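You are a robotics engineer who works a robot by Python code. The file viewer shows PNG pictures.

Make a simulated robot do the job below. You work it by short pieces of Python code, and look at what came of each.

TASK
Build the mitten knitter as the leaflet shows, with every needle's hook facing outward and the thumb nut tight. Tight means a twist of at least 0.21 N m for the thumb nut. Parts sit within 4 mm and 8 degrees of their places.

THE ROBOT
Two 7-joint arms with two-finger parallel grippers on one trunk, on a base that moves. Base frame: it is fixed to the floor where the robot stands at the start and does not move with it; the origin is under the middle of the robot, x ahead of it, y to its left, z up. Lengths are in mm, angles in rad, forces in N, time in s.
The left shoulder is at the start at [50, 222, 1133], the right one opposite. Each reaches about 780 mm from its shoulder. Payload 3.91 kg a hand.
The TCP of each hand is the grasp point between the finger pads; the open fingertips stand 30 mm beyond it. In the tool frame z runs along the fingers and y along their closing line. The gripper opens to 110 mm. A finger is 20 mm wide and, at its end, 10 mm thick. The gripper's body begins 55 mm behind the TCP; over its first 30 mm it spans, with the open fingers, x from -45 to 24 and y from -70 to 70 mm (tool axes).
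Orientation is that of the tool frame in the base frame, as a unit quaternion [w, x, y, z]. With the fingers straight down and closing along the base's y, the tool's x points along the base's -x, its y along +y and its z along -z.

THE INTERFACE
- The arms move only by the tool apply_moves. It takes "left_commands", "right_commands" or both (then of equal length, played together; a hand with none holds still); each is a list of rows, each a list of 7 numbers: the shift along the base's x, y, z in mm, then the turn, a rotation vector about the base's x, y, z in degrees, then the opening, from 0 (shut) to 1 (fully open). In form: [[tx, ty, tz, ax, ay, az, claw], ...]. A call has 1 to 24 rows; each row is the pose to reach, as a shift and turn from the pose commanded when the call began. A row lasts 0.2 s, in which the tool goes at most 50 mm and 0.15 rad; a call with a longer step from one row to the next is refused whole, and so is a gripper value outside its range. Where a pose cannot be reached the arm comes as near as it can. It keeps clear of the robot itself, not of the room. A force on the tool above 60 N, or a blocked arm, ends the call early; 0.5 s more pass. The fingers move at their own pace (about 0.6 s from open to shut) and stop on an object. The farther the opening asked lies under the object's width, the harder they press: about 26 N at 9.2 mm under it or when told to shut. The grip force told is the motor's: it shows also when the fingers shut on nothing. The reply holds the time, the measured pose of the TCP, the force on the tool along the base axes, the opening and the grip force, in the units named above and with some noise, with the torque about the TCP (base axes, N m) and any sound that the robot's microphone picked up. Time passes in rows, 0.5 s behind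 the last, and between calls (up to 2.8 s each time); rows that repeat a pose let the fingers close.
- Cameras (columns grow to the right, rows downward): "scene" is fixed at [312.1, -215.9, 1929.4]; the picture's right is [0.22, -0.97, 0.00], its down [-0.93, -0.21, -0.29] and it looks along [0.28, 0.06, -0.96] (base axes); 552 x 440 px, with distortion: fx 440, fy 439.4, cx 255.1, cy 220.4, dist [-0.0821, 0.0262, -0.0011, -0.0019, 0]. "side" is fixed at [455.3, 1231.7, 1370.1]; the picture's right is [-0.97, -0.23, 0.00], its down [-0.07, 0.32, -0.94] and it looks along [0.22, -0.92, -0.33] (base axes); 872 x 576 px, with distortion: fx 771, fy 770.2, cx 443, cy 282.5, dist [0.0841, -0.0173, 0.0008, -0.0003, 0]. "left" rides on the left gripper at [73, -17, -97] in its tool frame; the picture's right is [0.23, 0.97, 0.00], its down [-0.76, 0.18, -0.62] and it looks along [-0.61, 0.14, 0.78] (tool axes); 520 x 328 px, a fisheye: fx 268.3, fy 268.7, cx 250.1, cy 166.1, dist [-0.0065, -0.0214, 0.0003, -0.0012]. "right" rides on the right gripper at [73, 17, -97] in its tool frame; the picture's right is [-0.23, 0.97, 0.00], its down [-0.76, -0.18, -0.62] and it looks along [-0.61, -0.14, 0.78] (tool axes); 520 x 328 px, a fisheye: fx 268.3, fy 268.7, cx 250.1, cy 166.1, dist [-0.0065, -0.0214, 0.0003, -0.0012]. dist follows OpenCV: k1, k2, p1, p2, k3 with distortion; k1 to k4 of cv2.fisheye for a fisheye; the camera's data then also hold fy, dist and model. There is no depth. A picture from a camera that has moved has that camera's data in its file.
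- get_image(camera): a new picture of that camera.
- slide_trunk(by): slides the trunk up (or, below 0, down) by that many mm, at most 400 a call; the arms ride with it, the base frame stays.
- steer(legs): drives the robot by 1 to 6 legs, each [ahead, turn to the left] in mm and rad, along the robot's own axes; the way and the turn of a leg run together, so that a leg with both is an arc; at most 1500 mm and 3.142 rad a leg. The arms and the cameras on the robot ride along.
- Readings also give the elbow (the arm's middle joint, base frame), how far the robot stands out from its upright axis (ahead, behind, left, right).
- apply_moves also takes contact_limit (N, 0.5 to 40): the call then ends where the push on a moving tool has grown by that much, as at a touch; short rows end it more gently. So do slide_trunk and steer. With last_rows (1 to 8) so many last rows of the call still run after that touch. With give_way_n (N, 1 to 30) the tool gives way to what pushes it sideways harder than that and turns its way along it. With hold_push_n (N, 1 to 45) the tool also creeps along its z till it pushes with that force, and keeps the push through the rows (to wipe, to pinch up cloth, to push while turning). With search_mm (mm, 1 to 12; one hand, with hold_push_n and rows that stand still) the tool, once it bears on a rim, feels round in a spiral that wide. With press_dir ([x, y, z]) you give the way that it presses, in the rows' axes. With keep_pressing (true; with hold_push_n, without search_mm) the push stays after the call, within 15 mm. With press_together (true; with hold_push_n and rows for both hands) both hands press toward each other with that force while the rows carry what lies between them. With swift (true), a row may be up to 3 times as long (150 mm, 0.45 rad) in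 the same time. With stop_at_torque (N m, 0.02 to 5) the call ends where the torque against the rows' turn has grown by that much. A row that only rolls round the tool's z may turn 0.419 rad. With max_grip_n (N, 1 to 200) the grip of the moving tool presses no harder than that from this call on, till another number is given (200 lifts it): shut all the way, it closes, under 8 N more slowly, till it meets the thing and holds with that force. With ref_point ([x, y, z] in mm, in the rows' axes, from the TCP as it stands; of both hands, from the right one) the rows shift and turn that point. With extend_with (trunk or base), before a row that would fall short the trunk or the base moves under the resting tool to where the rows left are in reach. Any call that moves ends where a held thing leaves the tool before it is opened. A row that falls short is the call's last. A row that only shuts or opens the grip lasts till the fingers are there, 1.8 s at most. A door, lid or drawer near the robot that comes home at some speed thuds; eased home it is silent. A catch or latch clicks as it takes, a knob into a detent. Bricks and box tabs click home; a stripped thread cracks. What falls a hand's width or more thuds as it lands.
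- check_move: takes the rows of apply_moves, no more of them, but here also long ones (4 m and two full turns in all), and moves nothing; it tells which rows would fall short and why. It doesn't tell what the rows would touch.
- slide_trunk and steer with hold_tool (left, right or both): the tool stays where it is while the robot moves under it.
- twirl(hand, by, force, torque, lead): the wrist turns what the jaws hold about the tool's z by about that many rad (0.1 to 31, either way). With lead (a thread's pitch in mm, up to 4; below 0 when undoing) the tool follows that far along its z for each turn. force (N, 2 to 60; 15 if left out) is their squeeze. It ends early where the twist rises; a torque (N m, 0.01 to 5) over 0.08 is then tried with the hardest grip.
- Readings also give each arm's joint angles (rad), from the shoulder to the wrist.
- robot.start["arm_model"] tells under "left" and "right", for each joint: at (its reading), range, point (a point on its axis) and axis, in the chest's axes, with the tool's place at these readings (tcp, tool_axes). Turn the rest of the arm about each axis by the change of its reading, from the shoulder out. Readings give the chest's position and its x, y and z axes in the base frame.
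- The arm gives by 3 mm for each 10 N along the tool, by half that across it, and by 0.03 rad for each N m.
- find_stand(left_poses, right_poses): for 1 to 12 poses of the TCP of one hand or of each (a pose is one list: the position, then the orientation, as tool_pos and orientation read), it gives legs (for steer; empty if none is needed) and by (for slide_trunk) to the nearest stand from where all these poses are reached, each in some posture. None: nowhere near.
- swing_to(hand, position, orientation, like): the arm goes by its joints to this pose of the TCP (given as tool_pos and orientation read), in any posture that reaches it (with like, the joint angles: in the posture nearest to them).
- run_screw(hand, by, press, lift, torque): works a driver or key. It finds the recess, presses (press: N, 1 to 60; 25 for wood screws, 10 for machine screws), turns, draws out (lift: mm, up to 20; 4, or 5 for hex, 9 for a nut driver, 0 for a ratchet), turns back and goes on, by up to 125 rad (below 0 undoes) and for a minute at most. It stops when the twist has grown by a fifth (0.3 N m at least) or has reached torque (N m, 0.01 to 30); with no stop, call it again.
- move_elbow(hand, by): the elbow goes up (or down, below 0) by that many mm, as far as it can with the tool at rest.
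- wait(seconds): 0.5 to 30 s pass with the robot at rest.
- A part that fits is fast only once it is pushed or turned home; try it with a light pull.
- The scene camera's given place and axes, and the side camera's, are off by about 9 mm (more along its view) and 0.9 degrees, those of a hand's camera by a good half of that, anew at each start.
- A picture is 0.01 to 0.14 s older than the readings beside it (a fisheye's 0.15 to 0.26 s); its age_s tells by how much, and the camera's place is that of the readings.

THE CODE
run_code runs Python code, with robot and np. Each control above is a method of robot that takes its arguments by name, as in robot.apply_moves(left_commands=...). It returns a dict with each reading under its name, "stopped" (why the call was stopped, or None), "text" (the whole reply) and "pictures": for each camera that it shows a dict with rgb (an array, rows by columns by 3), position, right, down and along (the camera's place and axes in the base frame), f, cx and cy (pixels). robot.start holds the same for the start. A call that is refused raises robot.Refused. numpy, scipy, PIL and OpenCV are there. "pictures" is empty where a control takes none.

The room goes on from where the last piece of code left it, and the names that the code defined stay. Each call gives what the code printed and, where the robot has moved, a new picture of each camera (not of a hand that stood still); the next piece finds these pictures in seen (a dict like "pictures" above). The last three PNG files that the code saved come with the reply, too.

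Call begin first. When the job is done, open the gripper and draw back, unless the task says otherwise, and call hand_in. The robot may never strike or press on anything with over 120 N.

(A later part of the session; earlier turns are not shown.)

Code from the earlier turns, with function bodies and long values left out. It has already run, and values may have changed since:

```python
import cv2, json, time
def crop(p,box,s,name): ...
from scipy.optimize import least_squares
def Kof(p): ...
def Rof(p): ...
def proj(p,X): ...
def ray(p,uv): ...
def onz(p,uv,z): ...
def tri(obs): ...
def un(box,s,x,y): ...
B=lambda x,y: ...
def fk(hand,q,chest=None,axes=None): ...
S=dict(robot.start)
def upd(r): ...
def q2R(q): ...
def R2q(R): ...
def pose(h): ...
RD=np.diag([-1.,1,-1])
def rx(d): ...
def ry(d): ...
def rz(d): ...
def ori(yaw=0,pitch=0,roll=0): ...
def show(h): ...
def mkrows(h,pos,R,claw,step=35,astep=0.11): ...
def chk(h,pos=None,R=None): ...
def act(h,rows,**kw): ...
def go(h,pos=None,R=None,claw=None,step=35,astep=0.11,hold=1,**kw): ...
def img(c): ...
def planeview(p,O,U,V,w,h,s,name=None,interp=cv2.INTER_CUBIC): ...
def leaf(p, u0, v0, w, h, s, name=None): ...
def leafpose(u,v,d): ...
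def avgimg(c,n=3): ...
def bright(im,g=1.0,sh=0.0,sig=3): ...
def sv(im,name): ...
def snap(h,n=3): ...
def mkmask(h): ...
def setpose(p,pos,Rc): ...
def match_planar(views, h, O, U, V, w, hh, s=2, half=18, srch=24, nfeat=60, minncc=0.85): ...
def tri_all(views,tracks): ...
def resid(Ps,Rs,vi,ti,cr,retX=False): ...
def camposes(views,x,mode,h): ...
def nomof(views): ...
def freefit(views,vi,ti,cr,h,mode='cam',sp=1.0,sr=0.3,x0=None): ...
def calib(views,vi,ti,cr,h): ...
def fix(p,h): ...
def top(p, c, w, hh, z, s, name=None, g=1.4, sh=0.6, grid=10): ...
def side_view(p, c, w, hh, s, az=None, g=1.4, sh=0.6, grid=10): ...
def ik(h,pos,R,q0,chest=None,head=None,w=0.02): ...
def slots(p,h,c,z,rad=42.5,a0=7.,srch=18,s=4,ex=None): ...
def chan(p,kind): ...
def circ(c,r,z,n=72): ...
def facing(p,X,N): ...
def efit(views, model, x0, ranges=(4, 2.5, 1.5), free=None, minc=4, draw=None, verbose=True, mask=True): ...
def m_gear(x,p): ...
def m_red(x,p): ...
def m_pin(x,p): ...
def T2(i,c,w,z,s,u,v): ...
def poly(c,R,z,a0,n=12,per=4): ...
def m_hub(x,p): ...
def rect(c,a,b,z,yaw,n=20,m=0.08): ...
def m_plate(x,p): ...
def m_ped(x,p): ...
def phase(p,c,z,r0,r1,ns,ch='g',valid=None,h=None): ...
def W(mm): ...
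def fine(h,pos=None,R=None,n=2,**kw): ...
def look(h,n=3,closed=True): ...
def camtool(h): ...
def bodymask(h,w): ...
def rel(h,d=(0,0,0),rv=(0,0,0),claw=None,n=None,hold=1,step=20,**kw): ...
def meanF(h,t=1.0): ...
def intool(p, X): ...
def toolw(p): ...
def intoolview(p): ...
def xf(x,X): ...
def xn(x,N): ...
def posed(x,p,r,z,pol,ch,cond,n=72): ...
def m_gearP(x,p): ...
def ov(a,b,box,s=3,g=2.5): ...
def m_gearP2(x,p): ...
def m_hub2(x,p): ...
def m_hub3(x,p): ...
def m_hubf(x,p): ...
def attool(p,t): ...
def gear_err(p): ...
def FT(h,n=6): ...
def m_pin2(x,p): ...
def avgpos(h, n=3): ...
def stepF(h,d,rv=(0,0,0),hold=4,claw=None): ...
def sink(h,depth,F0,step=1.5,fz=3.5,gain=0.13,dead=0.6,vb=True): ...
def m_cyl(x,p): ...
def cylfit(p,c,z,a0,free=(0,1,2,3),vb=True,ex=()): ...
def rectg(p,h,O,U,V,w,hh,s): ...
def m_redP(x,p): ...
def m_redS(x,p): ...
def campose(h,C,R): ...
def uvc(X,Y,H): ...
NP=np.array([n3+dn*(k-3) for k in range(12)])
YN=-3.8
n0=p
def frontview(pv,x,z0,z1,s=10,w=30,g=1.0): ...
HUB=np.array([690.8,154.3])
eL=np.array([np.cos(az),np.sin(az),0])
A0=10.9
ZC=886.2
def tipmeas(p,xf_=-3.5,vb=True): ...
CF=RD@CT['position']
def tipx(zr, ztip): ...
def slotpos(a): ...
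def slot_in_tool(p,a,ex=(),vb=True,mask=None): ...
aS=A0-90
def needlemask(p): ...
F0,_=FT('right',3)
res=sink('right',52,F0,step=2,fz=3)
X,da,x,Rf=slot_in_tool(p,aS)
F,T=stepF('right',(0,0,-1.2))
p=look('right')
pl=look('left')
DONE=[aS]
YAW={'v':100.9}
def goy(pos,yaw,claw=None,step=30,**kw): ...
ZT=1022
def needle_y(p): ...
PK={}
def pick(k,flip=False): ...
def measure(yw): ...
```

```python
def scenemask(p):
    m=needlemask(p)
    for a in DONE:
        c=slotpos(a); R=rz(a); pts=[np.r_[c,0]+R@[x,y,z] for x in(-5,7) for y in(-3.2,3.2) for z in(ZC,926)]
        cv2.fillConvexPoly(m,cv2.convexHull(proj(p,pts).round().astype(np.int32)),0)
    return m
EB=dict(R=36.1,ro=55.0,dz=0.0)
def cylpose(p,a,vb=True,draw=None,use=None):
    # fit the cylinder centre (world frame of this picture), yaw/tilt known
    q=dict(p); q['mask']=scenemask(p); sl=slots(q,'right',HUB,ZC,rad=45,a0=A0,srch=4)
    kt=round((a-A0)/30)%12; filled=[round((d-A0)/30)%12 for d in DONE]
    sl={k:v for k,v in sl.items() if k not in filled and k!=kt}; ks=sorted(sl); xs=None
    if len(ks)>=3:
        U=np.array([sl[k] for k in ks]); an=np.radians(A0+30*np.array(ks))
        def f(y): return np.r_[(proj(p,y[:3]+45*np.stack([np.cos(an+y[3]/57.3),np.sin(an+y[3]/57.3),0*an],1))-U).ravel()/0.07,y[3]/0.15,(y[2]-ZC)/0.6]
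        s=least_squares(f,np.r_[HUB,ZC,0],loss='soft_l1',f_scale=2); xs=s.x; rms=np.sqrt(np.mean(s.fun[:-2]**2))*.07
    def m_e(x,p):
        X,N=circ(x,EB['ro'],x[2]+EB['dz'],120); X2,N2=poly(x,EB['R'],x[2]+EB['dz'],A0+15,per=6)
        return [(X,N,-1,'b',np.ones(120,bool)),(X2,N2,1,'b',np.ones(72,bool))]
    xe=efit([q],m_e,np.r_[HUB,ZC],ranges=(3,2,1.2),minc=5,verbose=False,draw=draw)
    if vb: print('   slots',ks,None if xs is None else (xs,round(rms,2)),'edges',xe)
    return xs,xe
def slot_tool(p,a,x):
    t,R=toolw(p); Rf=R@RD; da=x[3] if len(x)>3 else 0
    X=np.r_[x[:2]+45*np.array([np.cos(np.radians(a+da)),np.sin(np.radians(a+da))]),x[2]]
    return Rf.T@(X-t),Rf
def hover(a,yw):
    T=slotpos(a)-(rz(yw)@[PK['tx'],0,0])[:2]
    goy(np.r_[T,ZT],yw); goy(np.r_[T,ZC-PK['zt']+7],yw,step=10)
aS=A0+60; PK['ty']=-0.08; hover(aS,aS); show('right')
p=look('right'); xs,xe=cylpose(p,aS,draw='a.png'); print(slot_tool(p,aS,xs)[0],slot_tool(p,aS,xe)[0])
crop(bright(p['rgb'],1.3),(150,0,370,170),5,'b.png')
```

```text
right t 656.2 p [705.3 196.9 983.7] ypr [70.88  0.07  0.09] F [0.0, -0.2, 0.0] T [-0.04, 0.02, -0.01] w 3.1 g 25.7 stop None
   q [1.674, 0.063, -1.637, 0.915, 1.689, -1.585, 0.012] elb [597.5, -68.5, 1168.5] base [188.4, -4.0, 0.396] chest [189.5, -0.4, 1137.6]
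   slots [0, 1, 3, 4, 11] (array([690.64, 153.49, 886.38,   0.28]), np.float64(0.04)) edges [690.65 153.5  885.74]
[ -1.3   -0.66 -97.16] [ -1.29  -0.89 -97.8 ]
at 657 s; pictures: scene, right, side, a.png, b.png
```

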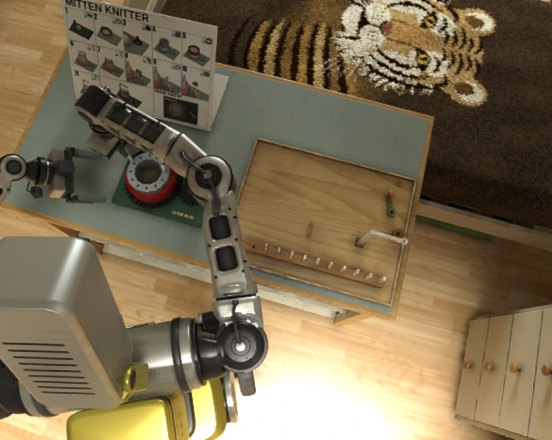

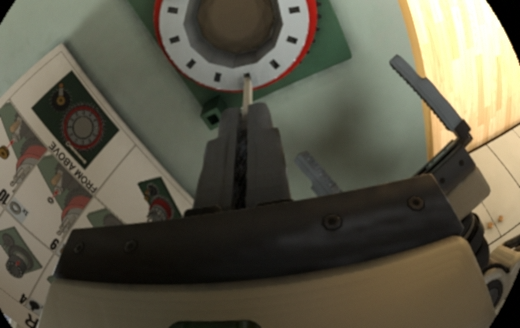

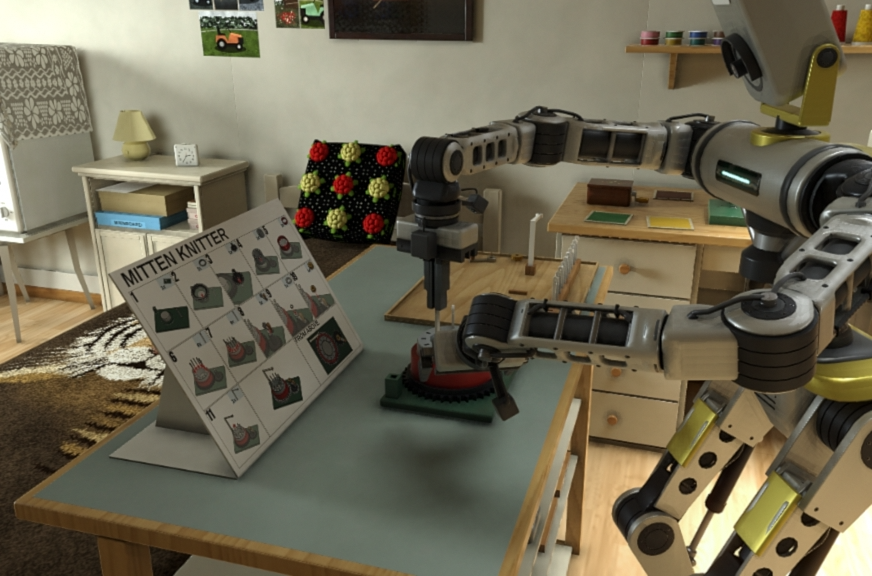

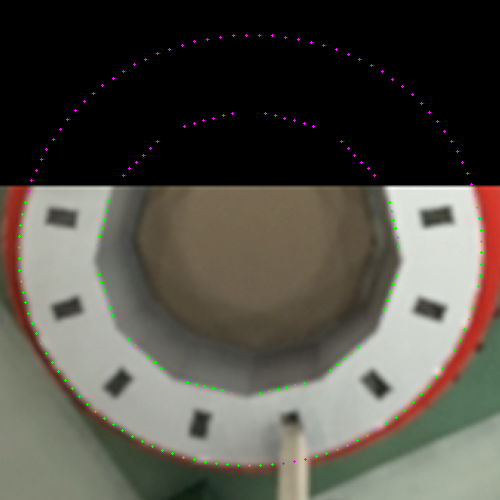

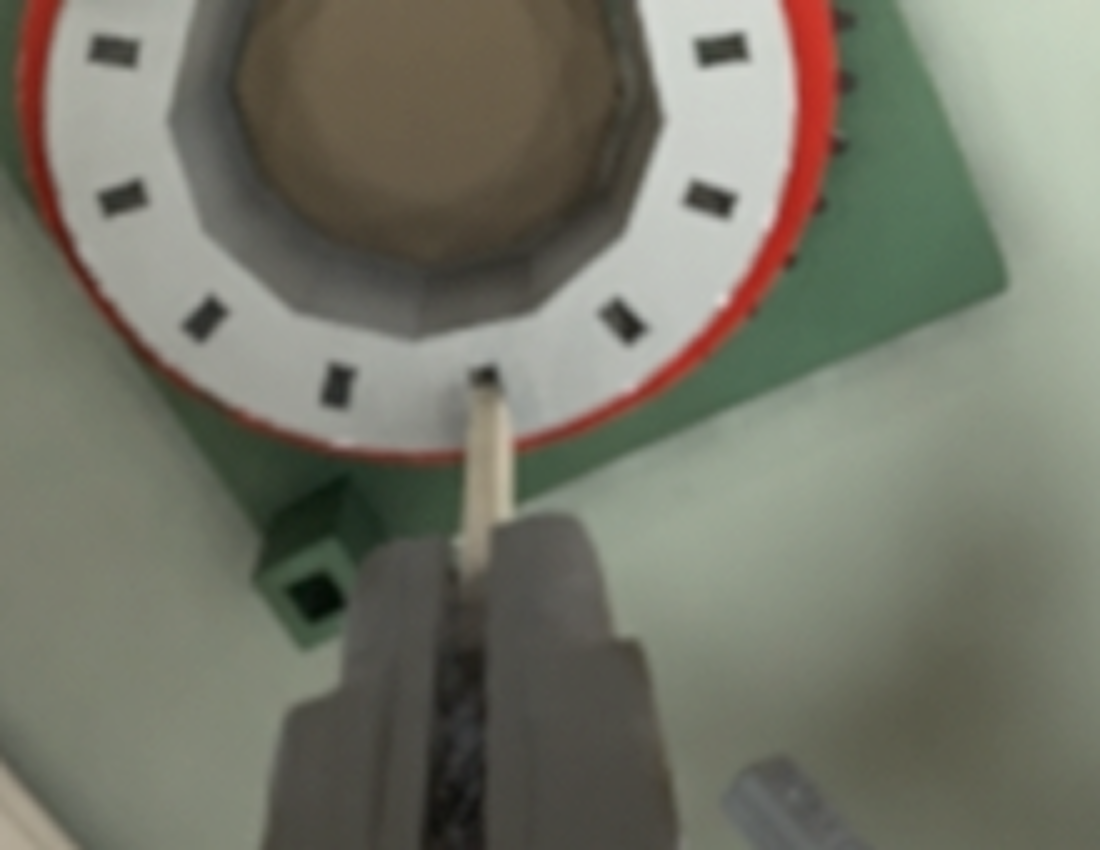

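```python
EB['dz']=-0.6; A0=11.05; INFO=[]
def where(a,vb=True):
    p=look('right',2); xs,xe=cylpose(p,a,vb=vb); X,Rf=slot_tool(p,a,xs if xs is not None else xe)
    if xs is not None: X=0.65*X+0.35*slot_tool(p,a,xe)[0]
    return X,Rf,p
def insert(a):
    F0,_=FT('right',3); tip=np.array([PK['tx'],PK['ty'],PK['zt']]); inside=False; nfix=0; tries=0
    for it in range(16):
        X,Rf,p=where(a,vb=(it==0)); err=X[:2]-tip[:2]; gap=tip[2]-X[2]; print(' err',err,'gap',round(gap,2))
        if np.linalg.norm(err)>3.5 or gap>12: raise RuntimeError('odd measurement')
        if gap>2.8: rel('right',Rf@np.r_[err,0]+[0,0,-(gap-1.8)],n=2); continue
        if abs(err).max()>0.27 and nfix<3: nfix+=1; rel('right',Rf@np.r_[err*0.8,0]+[0,0,max(0,1.5-gap)],n=1); continue
        ok,done,dF,tot=sink('right',gap+4,F0,step=1,fz=1.9)
        if ok: inside=True; break
        X,Rf,p=where(a,False); tries+=1; nfix=0; print(' blocked: slot in tool',X,'tip',tip,'F',Rf.T@dF)
        if tries>=3: rel('right',(0,0,3),n=1); raise RuntimeError('not found')
        if abs(X[2]-tip[2])<2: tip[2]=X[2]; tip[0]=tipx(PK['zr'],X[2])
        rel('right',(0,0,2.5),n=1)
    if not inside: raise RuntimeError('no convergence')
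    X1,Rf,p=where(a,False); print(' in: slot',X1,'tip',tip)
    ok,done,dF,tot=sink('right',X1[2]*-1+tip[2]+38,F0,step=3,fz=3)
    if not ok: raise RuntimeError('jam')
    ok,done,dF,tot=sink('right',9,F0,step=1.2,fz=3)
    zb=fix(avgimg('right',1),'right'); zb=toolw(zb)[0][2]; depth=ZC-(zb+tip[2]); print(' bottom',not ok,'depth',round(depth,1))
    if ok or depth<39.5: raise RuntimeError('depth odd')
    INFO.append((a,PK['k'],tip,X1,depth))
    rel('right',(0,0,dF[2]*0.3),n=1); rel('right',claw=W(7),n=1,hold=2)
    r=rel('right',(0,0,30),step=6,contact_limit=3)
    if r['stopped']: raise RuntimeError('touch on lift')
    DONE.append(a); rel('right',(0,0,20),step=20)
    p=look('right',2); pl=look('left',2)
    a_=bright(cv2.resize(p['rgb'][0:170,150:370],None,fx=3,fy=3,interpolation=cv2.INTER_CUBIC),1.3); b_=side_view(pl,np.r_[HUB,900],130,85,6,g=1.5)
    sv(np.hstack([a_,b_]),'a.png')
insert(aS)
```

```text
slots [0, 1, 3, 4, 11] (array([690.63, 153.55, 886.31,   0.15]), np.float64(0.03)) edges [690.62 153.55 886.23]
 err [-0.55 -0.82] gap 7.56
 err [ 0.39 -0.49] gap 1.81
 err [0.03 0.22] gap 1.71
  5 [704.6 197.6 970.8] [0.57 0.66 0.44] [ 0.03 -0.02  0.  ]
  5.7 [704.6 197.6 970.8] [0.79 0.75 0.68] [ 0.04 -0.05 -0.03]
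 in: slot [ -0.66  -0.64 -85.29] tip [ -0.76  -0.08 -89.79]
  15 [705.2 197.9 956.4] [0.72 0.25 0.3 ] [ 0.    0.02 -0.03]
  33.5 [705.1 197.4 937.9] [0.2  0.05 0.28] [-0.01 -0.03 -0.03]
  4.8 [704.5 198.2 932.9] [0.3  0.05 2.41] [ 0.02 -0.03 -0.01]
  6.0 [704.5 198.2 932.9] [ 0.2  -0.08  4.49] [-0.01 -0.01  0.01]
 bottom True depth 42.1
at 692 s; pictures: scene, right, side, a.png
```

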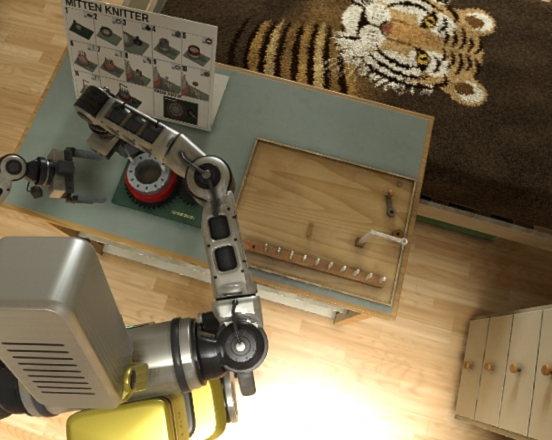

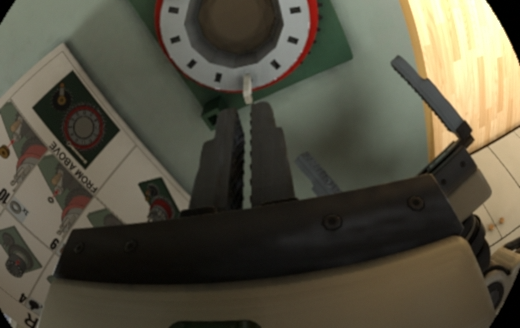

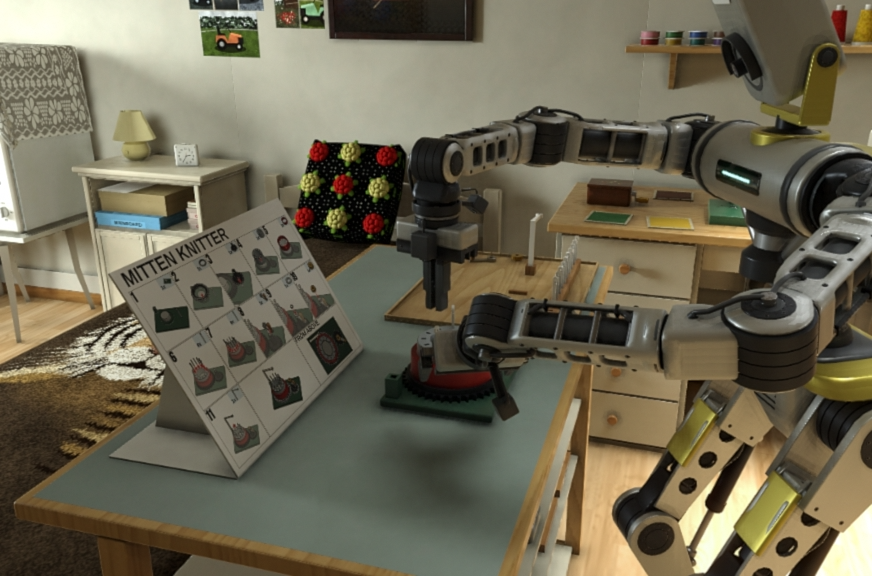

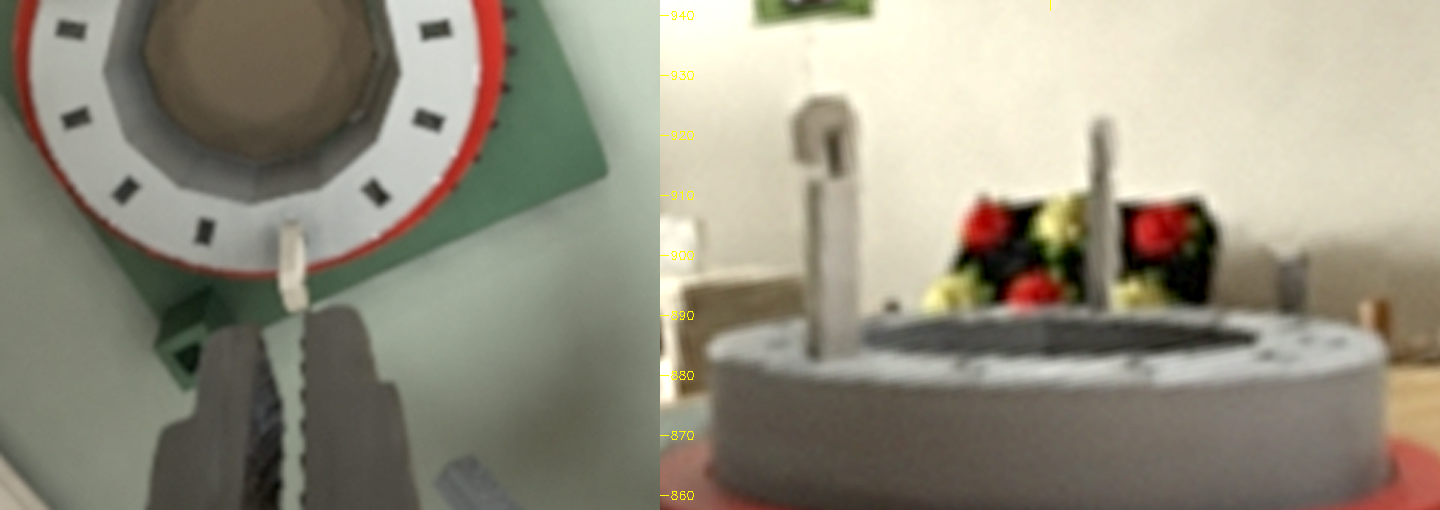

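```python
HUB=np.array([690.7,154.0])
def needle(k,a,flip):
    yw=a if flip else a-180
    yw=(yw+100)%360-100
    pick(k,flip); measure(yw); PK['ty']=float(np.clip(PK['ty']*0.3,-.2,.2)); sv(np.hstack([PK['im0'],PK['im1']]),'b.png')
    if abs(PK['tx'])>4: raise RuntimeError('tip odd')
    hover(a,yw); insert(a); show('right')
needle(2,A0+30,True)
```

```text
needle edges -2.75 2.45 dy -0.7
grip 3.3 [-0.21  0.04  0.09] z 894.23
tip z@x=-3.5 -83.42 contrast 25.6 y edges [-2.14  2.87]
tip 1.69 0.01 -88.02
   slots [0, 3, 4, 10, 11] (array([691.28, 153.24, 886.96,   0.05]), np.float64(0.03)) edges [691.25 153.2  886.94]
 err [-0.73  0.54] gap 5.92
 err [ 0.05 -0.03] gap 1.76
  5.8 [722.1 181.1 971.2] [ 0.01 -0.05 -0.15] [ 0.02  0.02 -0.04]
 in: slot [  1.78   0.18 -84.72] tip [  1.69   0.   -88.02]
  34.7 [723.3 182.5 935.4] [-0.21  0.05 -0.02] [0.   0.02 0.03]
  4.8 [723.  182.5 932.5] [-0.11 -0.18  2.22] [-0.01  0.01 -0.04]
  6.0 [722.9 182.5 932.5] [ 0.1  -0.28  5.88] [-0.04 -0.02  0.01]
 bottom True depth 41.5
right t 753.3 p [723.4 181.5 980.8] ypr [40.86  0.15  0.07] F [-1.2, -0.3, 0.3] T [-0.01, 0.02, -0.02] w 6.5 g 0.2 stop None
   q [1.684, 0.096, -1.681, 0.895, 1.721, -1.564, 0.476] elb [596.6, -78.7, 1174.7] base [188.4, -4.0, 0.396] chest [190.2, -0.0, 1137.7]
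at 753 s; pictures: scene, right, side, b.png, a.png
```

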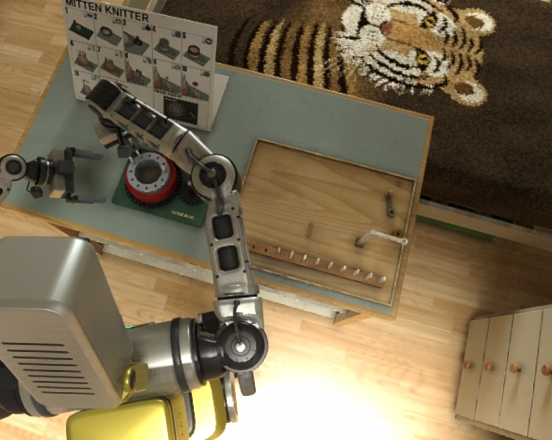

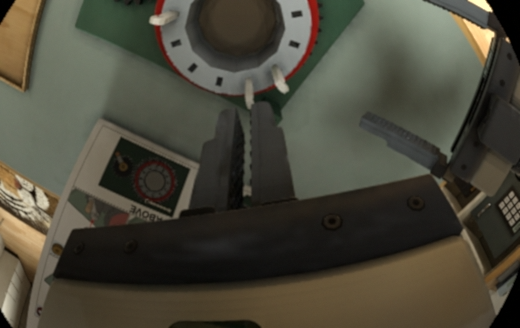

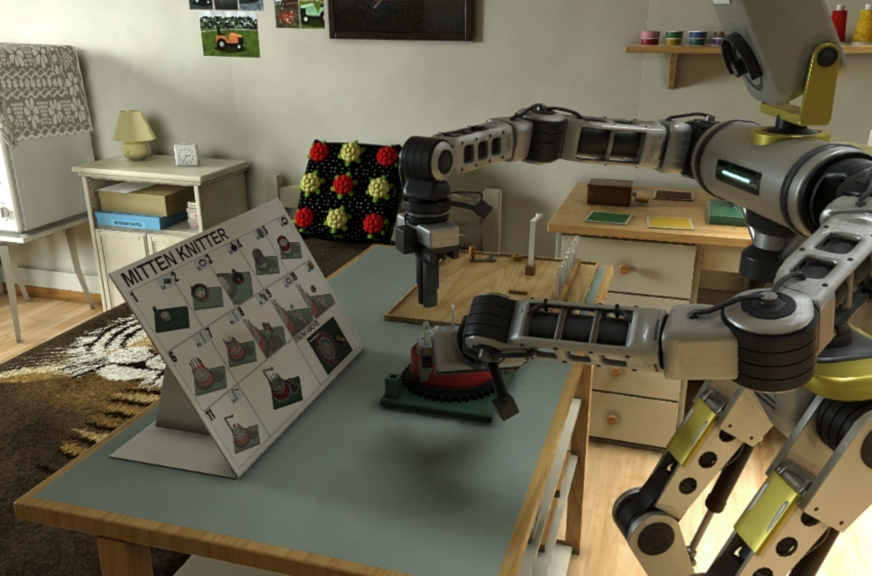

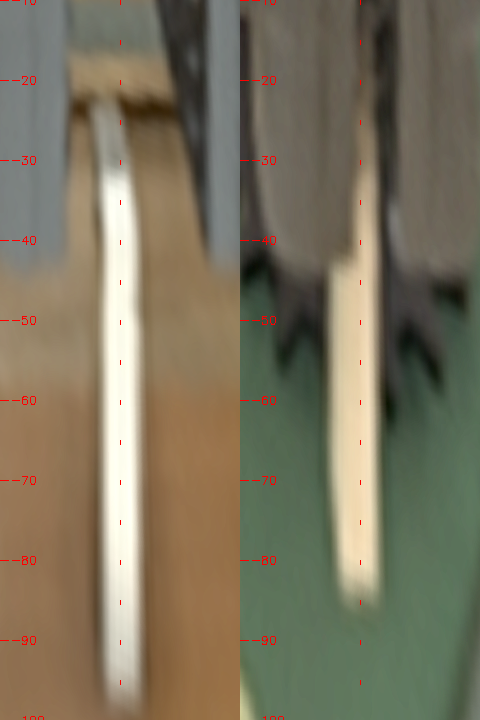

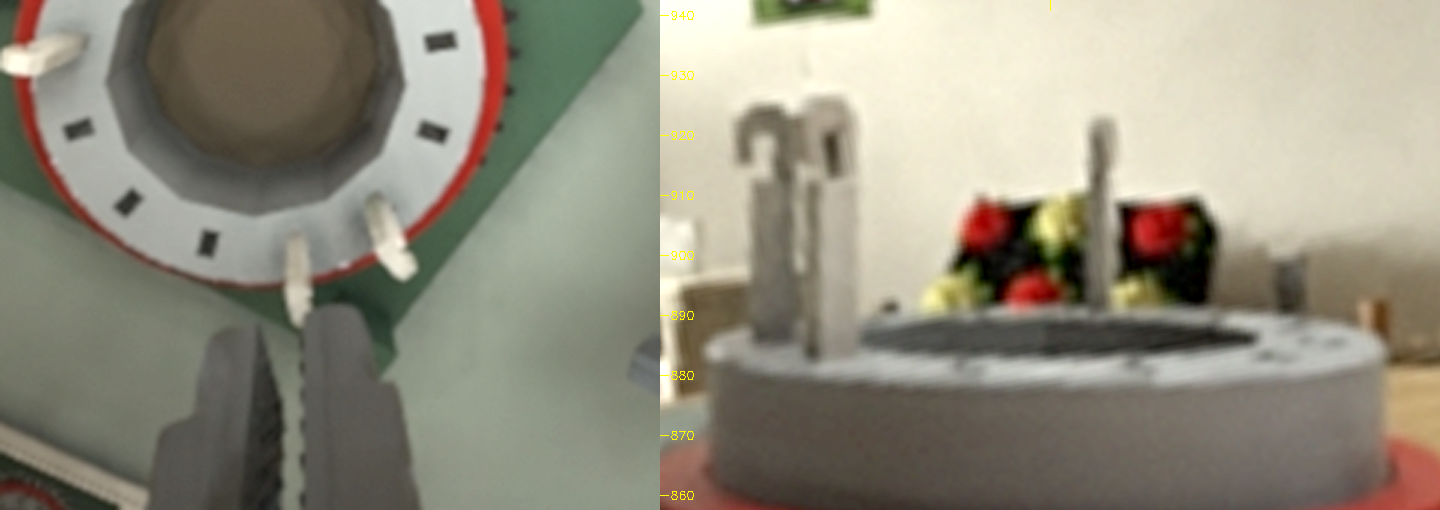

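```python
needle(3,A0,True)
```

```text
needle edges -2.25 3.05 dy -0.15
grip 3.3 [ 0.21 -0.39  0.27] z 896.7
tip z@x=-3.5 -90.93 contrast 36.2 y edges [-2.45  2.08]
tip -0.51 -0.3 -89.5
   slots [10, 11] None edges [690.99 154.76 886.42]
 err [-0.1   0.38] gap 7.05
 err [0.08 0.28] gap 1.95
 err [ 0.   -0.67] gap 1.96
 err [0.03 0.4 ] gap 1.99
 err [0.03 0.29] gap 1.88
  5.9 [733.9 162.7 972.1] [0.21 0.06 0.06] [ 0.    0.03 -0.03]
 in: slot [ -0.49  -0.08 -85.85] tip [ -0.51  -0.09 -89.5 ]
  6 [734.1 162.  966.5] [ 1.16 -0.25  0.28] [ 0.04 -0.07  0.01]
  34.3 [736.1 162.5 937.4] [-0.13  0.23  0.01] [0.02 0.04 0.01]
  3.6 [734.6 162.6 933.5] [ 0.16 -0.23  2.15] [0.03 0.   0.01]
  4.8 [734.6 162.6 933.5] [ 0.16 -0.31  4.08] [-0.01 -0.02 -0.02]
 bottom True depth 41.1
right t 819.3 p [734.6 161.8 982.5] ypr [10.78  0.15  0.33] F [0.4, -0.4, -0.1] T [-0.01, -0.02, 0.01] w 6.8 g 0.0 stop None
   q [1.679, 0.159, -1.613, 0.93, 1.676, -1.607, 0.983] elb [604.9, -95.5, 1155.0] base [188.4, -4.0, 0.396] chest [188.9, -0.6, 1126.6]
at 819 s; pictures: scene, right, side, b.png, a.png
```

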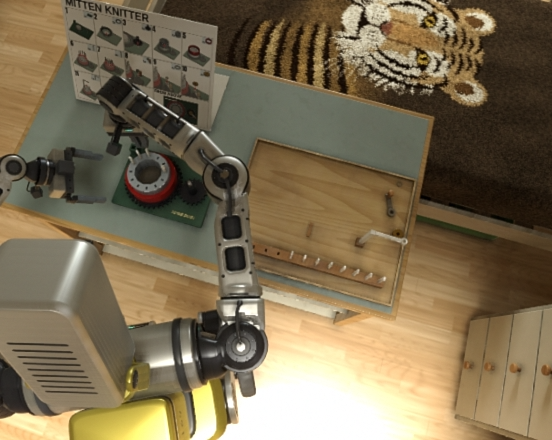

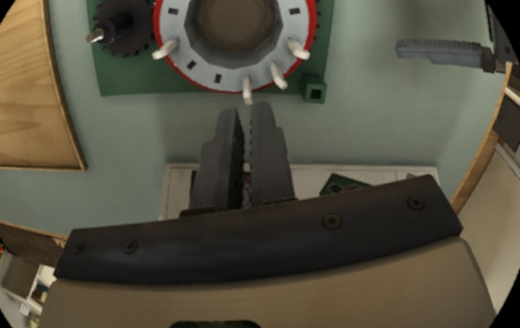

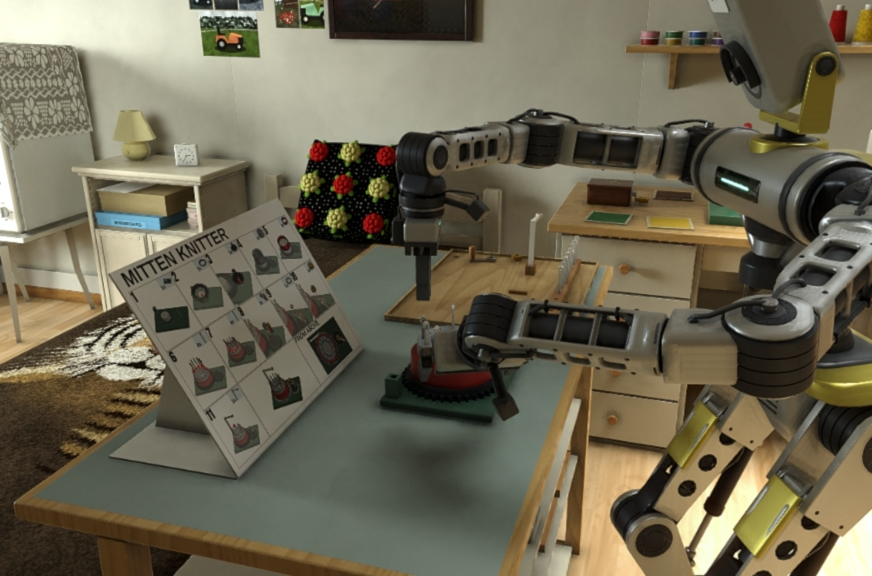

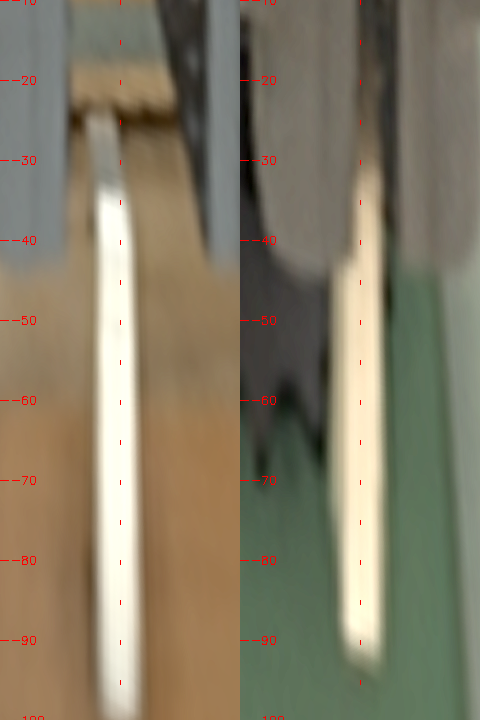

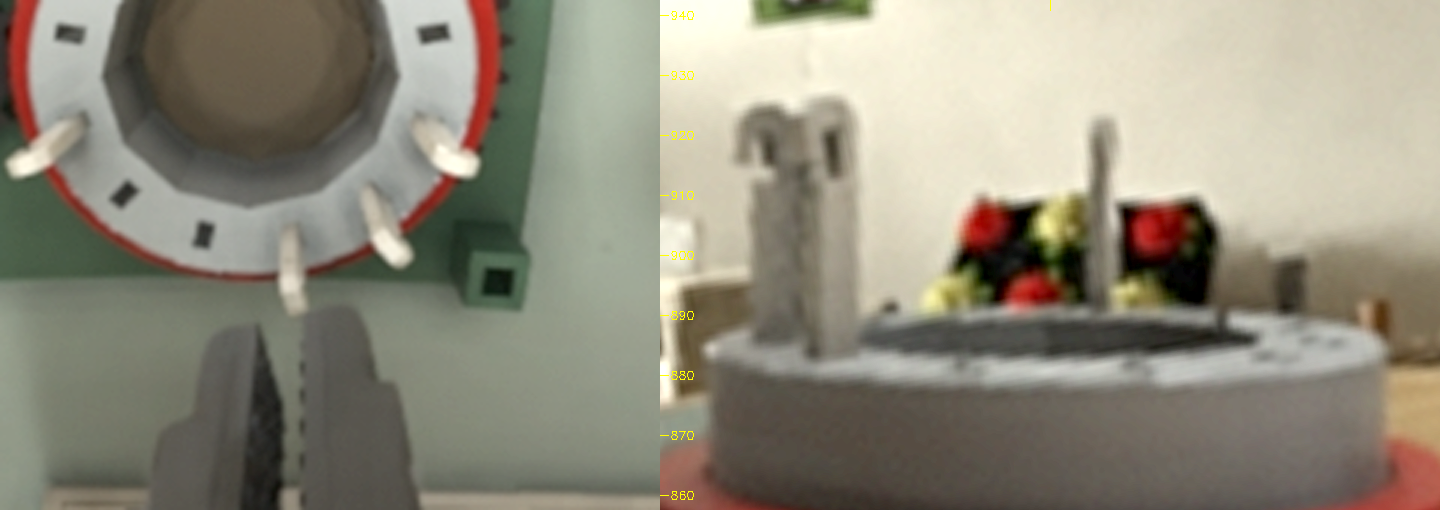

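```python
needle(4,A0-30,False)
```

```text
needle edges -2.15 3.75 dy 0.25
grip 3.3 [0.34 0.21 0.14] z 895.2
tip z@x=-3.5 -91.63 contrast 51.9 y edges [-3.17  1.85]
tip -1.07 -1.02 -88.6
   slots [7, 10] None edges [690.81 154.02 886.27]
 err [ 0.43 -0.7 ] gap 6.48
 err [-0.37  0.41] gap 1.67
 err [ 0.27 -0.5 ] gap 1.94
 err [-0.33  0.36] gap 1.74
 err [ 0.12 -0.32] gap 1.63
  5.6 [732.2 140.2 970.7] [0.31 0.33 0.15] [-0.03  0.    0.  ]
 in: slot [ -1.05  -0.5  -85.08] tip [ -1.07  -0.2  -88.6 ]
  34.5 [732.8 140.  936.3] [-0.2  -0.19  0.11] [ 0.02  0.   -0.01]
  3.6 [732.3 139.9 934.5] [-0.19  0.49  1.23] [ 0.    0.05 -0.01]
  4.8 [732.2 139.9 934.5] [0.2  0.41 4.59] [-0.01  0.03  0.01]
 bottom True depth 40.5
right t 885.0 p [731.3 141.5 982.9] ypr [160.55  -0.17   0.32] F [0.3, -0.3, -0.3] T [-0.01, -0.01, 0.02] w 6.3 g 0.1 stop None
   q [1.585, 0.232, -1.417, 1.042, 1.503, -1.719, -1.597] elb [610.8, -117.4, 1133.5] base [188.4, -4.0, 0.396] chest [189.0, 0.5, 1125.7]
at 885 s; pictures: scene, right, side, b.png, a.png
```

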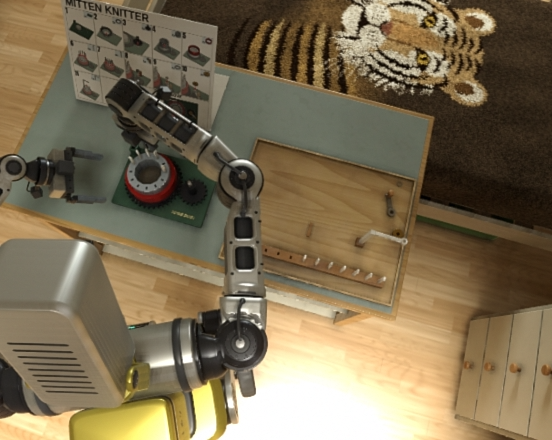

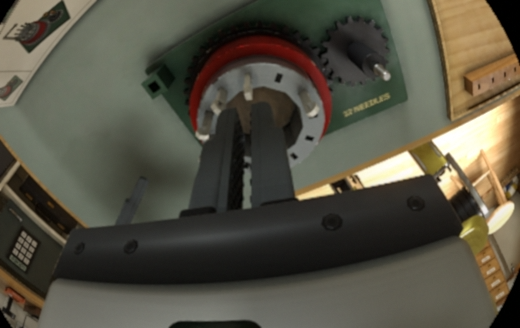

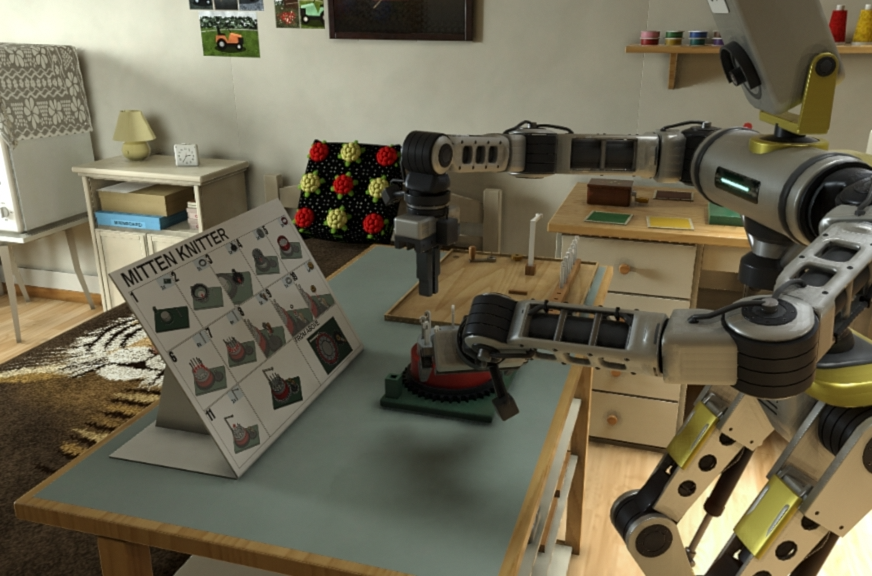

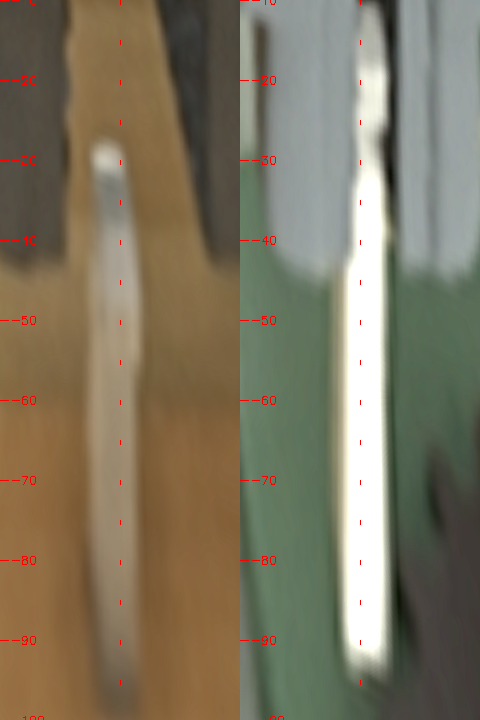

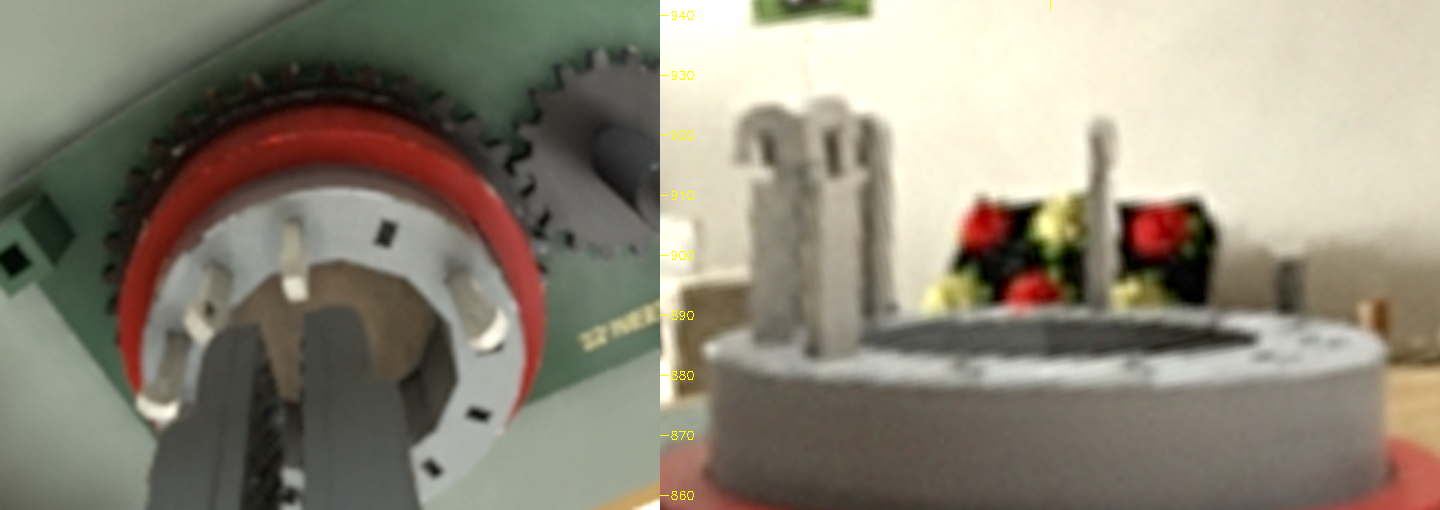

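```python
needle(5,A0-60,False)
```

```text
needle edges -2.05 4.25 dy 0.55
grip 3.5 [-0.02  0.32  0.01] z 896.6
tip z@x=-3.5 -95.58 contrast 30.6 y edges [-3.44  1.35]
tip -2.12 -1.29 -89.44
   slots [6, 7] None edges [691.44 154.03 885.89]
 err [-0.12  0.22] gap 8.45
 err [-0.72  0.06] gap 1.36
 err [ 0.41 -0.36] gap 1.58
 err [-0.45  0.11] gap 1.92
 err [-0.44  0.08] gap 1.74
  5.7 [718.4 122.2 971.3] [0.05 0.13 0.13] [ 0.04  0.01 -0.02]
 in: slot [ -2.24  -0.64 -84.8 ] tip [ -2.12  -0.2  -89.44]
  33.4 [719.  122.  938.2] [-0.33  0.08  0.14] [-0.01  0.03  0.01]
  4.8 [718.9 122.  932.7] [ 0.16 -0.27  1.61] [ 0.01  0.01 -0.01]
  6.0 [718.8 122.1 932.7] [-0.04 -0.77  4.04] [ 0.01 -0.01 -0.03]
   relieved [718.8 122.1 932.7] [ 0.11 -0.64  4.36]
 bottom True depth 42.1
right t 952.0 p [718.7 122.2 982.9] ypr [130.97  -0.41   0.07] F [-0.8, 0.6, -0.5] T [0.03, 0.02, 0.01] w 6.4 g 0.0 stop None
   q [1.581, 0.326, -1.415, 1.211, 1.518, -1.726, -1.007] elb [620.0, -141.6, 1131.0] base [188.4, -4.0, 0.396] chest [188.6, -0.2, 1123.9]
at 952 s; pictures: scene, right, side, b.png, a.png
```

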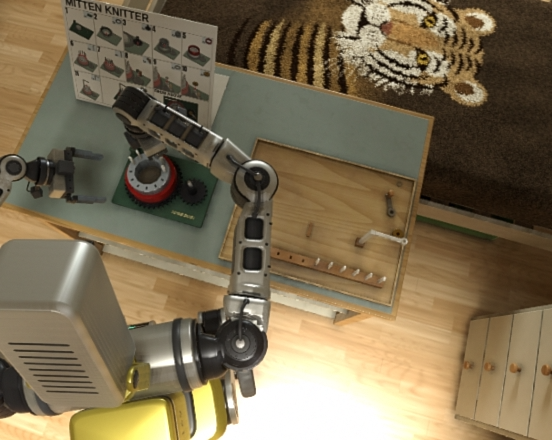

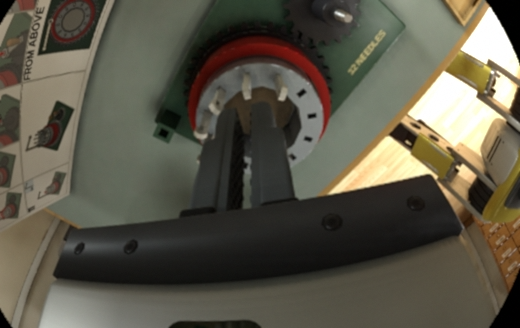

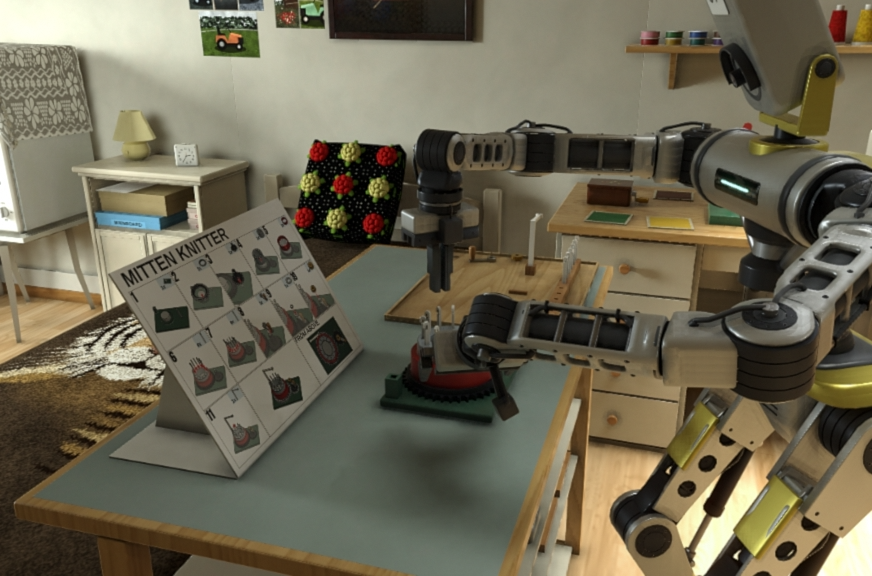

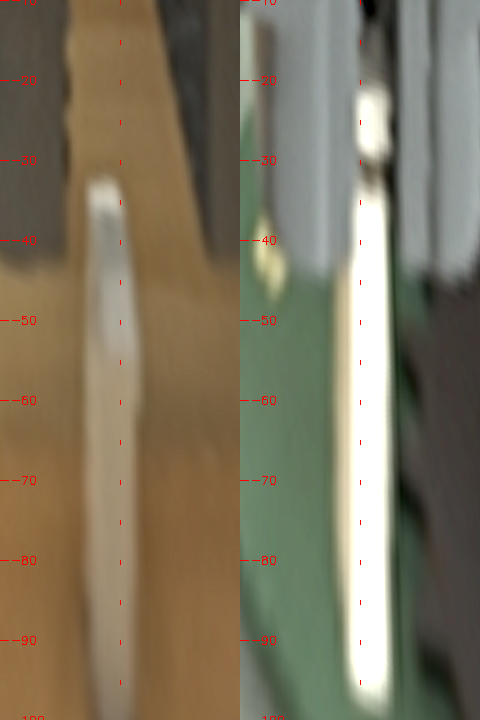

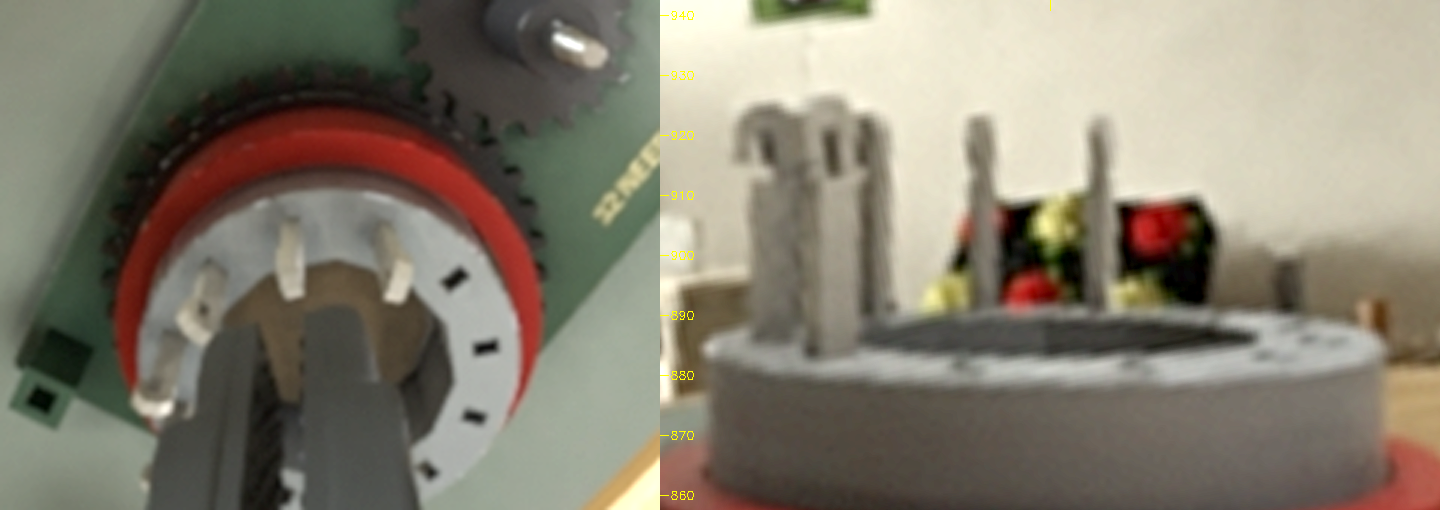

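```python
def tipmeas(p,xf_=-3.5,vb=True):
    pv=intoolview(p); s=10
    im=planeview(pv,[xf_,8,-60],[0,-1,0],[0,0,-1],16,46,s).astype(np.float32)
    im=cv2.GaussianBlur(im,(0,0),2)
    col=im[:,70:96].mean(1); g=np.linalg.norm(col[8:]-col[:-8],axis=1); zz=-60-(np.arange(len(g))+4.5)/s
    m=(zz<-76)&(zz>-102); k=np.argmax(g*m); w=np.clip(g-0.6*g[k],0,None)*(abs(np.arange(len(g))-k)<20); z=(w*zz).sum()/w.sum()
    k0=int((-60-z)*s); row=im[k0-110:k0-35].mean(0); gy=np.linalg.norm(row[4:]-row[:-4],axis=1); yy=8-(np.arange(len(gy))+2.5)/s
    out=[]
    for lo,hi in((-4.5,-0.5),(0.5,5.5)):
        m=(yy>lo)&(yy<hi); j=np.argmax(gy*m); w=np.clip(gy-0.6*gy[j],0,None)*(abs(np.arange(len(gy))-j)<8); out.append((w*yy).sum()/w.sum())
    if vb: print('tip z@x=-3.5',round(z,2),'contrast',round(float(g[k]),1),'y edges',np.array(out))
    return z,out
NP[6:,0]-=1.6
def measure(yw):
    G=np.array([636,12.]); T=np.r_[G-(rz(yw)@[45,-11,0])[:2],ZT]
    if pose('right')[0][1]<-200: goy((590,-150,ZT),YAW['v']+(yw-YAW['v'])*0.3)
    goy(T,yw); p=look('right',4); z,ed=tipmeas(p)
    zt=-89-(PK['zg']-895.87)*0.6; tx=tipx(z,zt)
    # the front face's -y edge, brought back to the tip's own depth
    ye=CF[1]+(ed[0]-CF[1])*(tx-3.5-CF[0])/(-3.5-CF[0])
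    PK.update(zr=z,zt=zt,tx=tx,ty=ye+2.55,im1=frontview(intoolview(p),-3.5,-105,-15,s=8,g=1.4)); print('tip',round(PK['tx'],2),round(PK['ty'],2),round(zt,2))
def needle(k,a,flip):
    yw=a if flip else a-180
    yw=(yw+100)%360-100
    pick(k,flip); measure(yw); PK['ty']=float(np.clip(PK['ty']*0.5,-.35,.35)-0.2); sv(np.hstack([PK['im0'],PK['im1']]),'b.png')
    if abs(PK['tx'])>4: raise RuntimeError('tip odd')
    hover(a,yw); insert(a); show('right')
rel('left',eL*45+[0,0,5],step=20)
rel('right',(0,0,25)); r=upd(robot.move_elbow(hand='right',by=40)); show('right')
needle(6,A0+240,False)
```

```text
right t 954.8 p [ 719.   121.6 1008. ] ypr [130.97  -0.46  -0.09] F [-0.3, 0.5, 0.7] T [-0.01, 0.01, 0.01] w 6.4 g 0.1 stop None
   q [1.805, 0.318, -1.712, 1.189, 1.792, -1.595, -1.03] elb [607.7, -145.4, 1185.9] base [188.4, -4.0, 0.396] chest [189.7, 0.1, 1123.3]
needle edges -0.35 5.15 dy 1.85
grip 3.1 [-0.07  0.17  0.29] z 895.06
tip z@x=-3.5 -84.24 contrast 20.9 y edges [-2.16  2.84]
tip 1.56 -0.07 -88.51
   slots [4, 5, 6, 7] (array([690.53, 154.08, 886.77,   0.16]), np.float64(0.08)) edges [690.42 153.69 887.41]
 err [-0.1  -0.06] gap 5.66
 err [-0.3  -0.21] gap 1.57
 err [-0.37 -0.13] gap 1.63
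 err [0.62 0.42] gap 1.98
 err [-0.27 -0.01] gap 1.72
  5.7 [675.5 109.7 971.1] [0.1  0.05 0.08] [0. 0. 0.]
 in: slot [  1.42  -0.3  -83.9 ] tip [  1.56  -0.24 -88.51]
  33.4 [676.2 109.8 937.8] [-0.24 -0.16 -0.2 ] [-0.01 -0.02  0.01]
  4.8 [676.3 110.3 932.7] [-0.01  0.12  0.83] [ 0.01 -0.01 -0.06]
  6.0 [676.2 110.3 932.7] [-0.25 -0.43  3.89] [-0.03  0.    0.01]
 bottom True depth 42.4
right t 1019.5 p [675.5 110.6 982.3] ypr [70.94 -0.07 -0.09] F [-0.5, 0.5, -0.2] T [0.01, 0.01, -0.02] w 6.4 g 0.0 stop None
   q [1.531, 0.407, -1.389, 1.463, 1.513, -1.735, 0.208] elb [622.4, -169.1, 1125.8] base [188.4, -4.0, 0.396] chest [188.6, -0.1, 1134.0]
at 1020 s; pictures: scene, right, left, side, b.png, a.png
```

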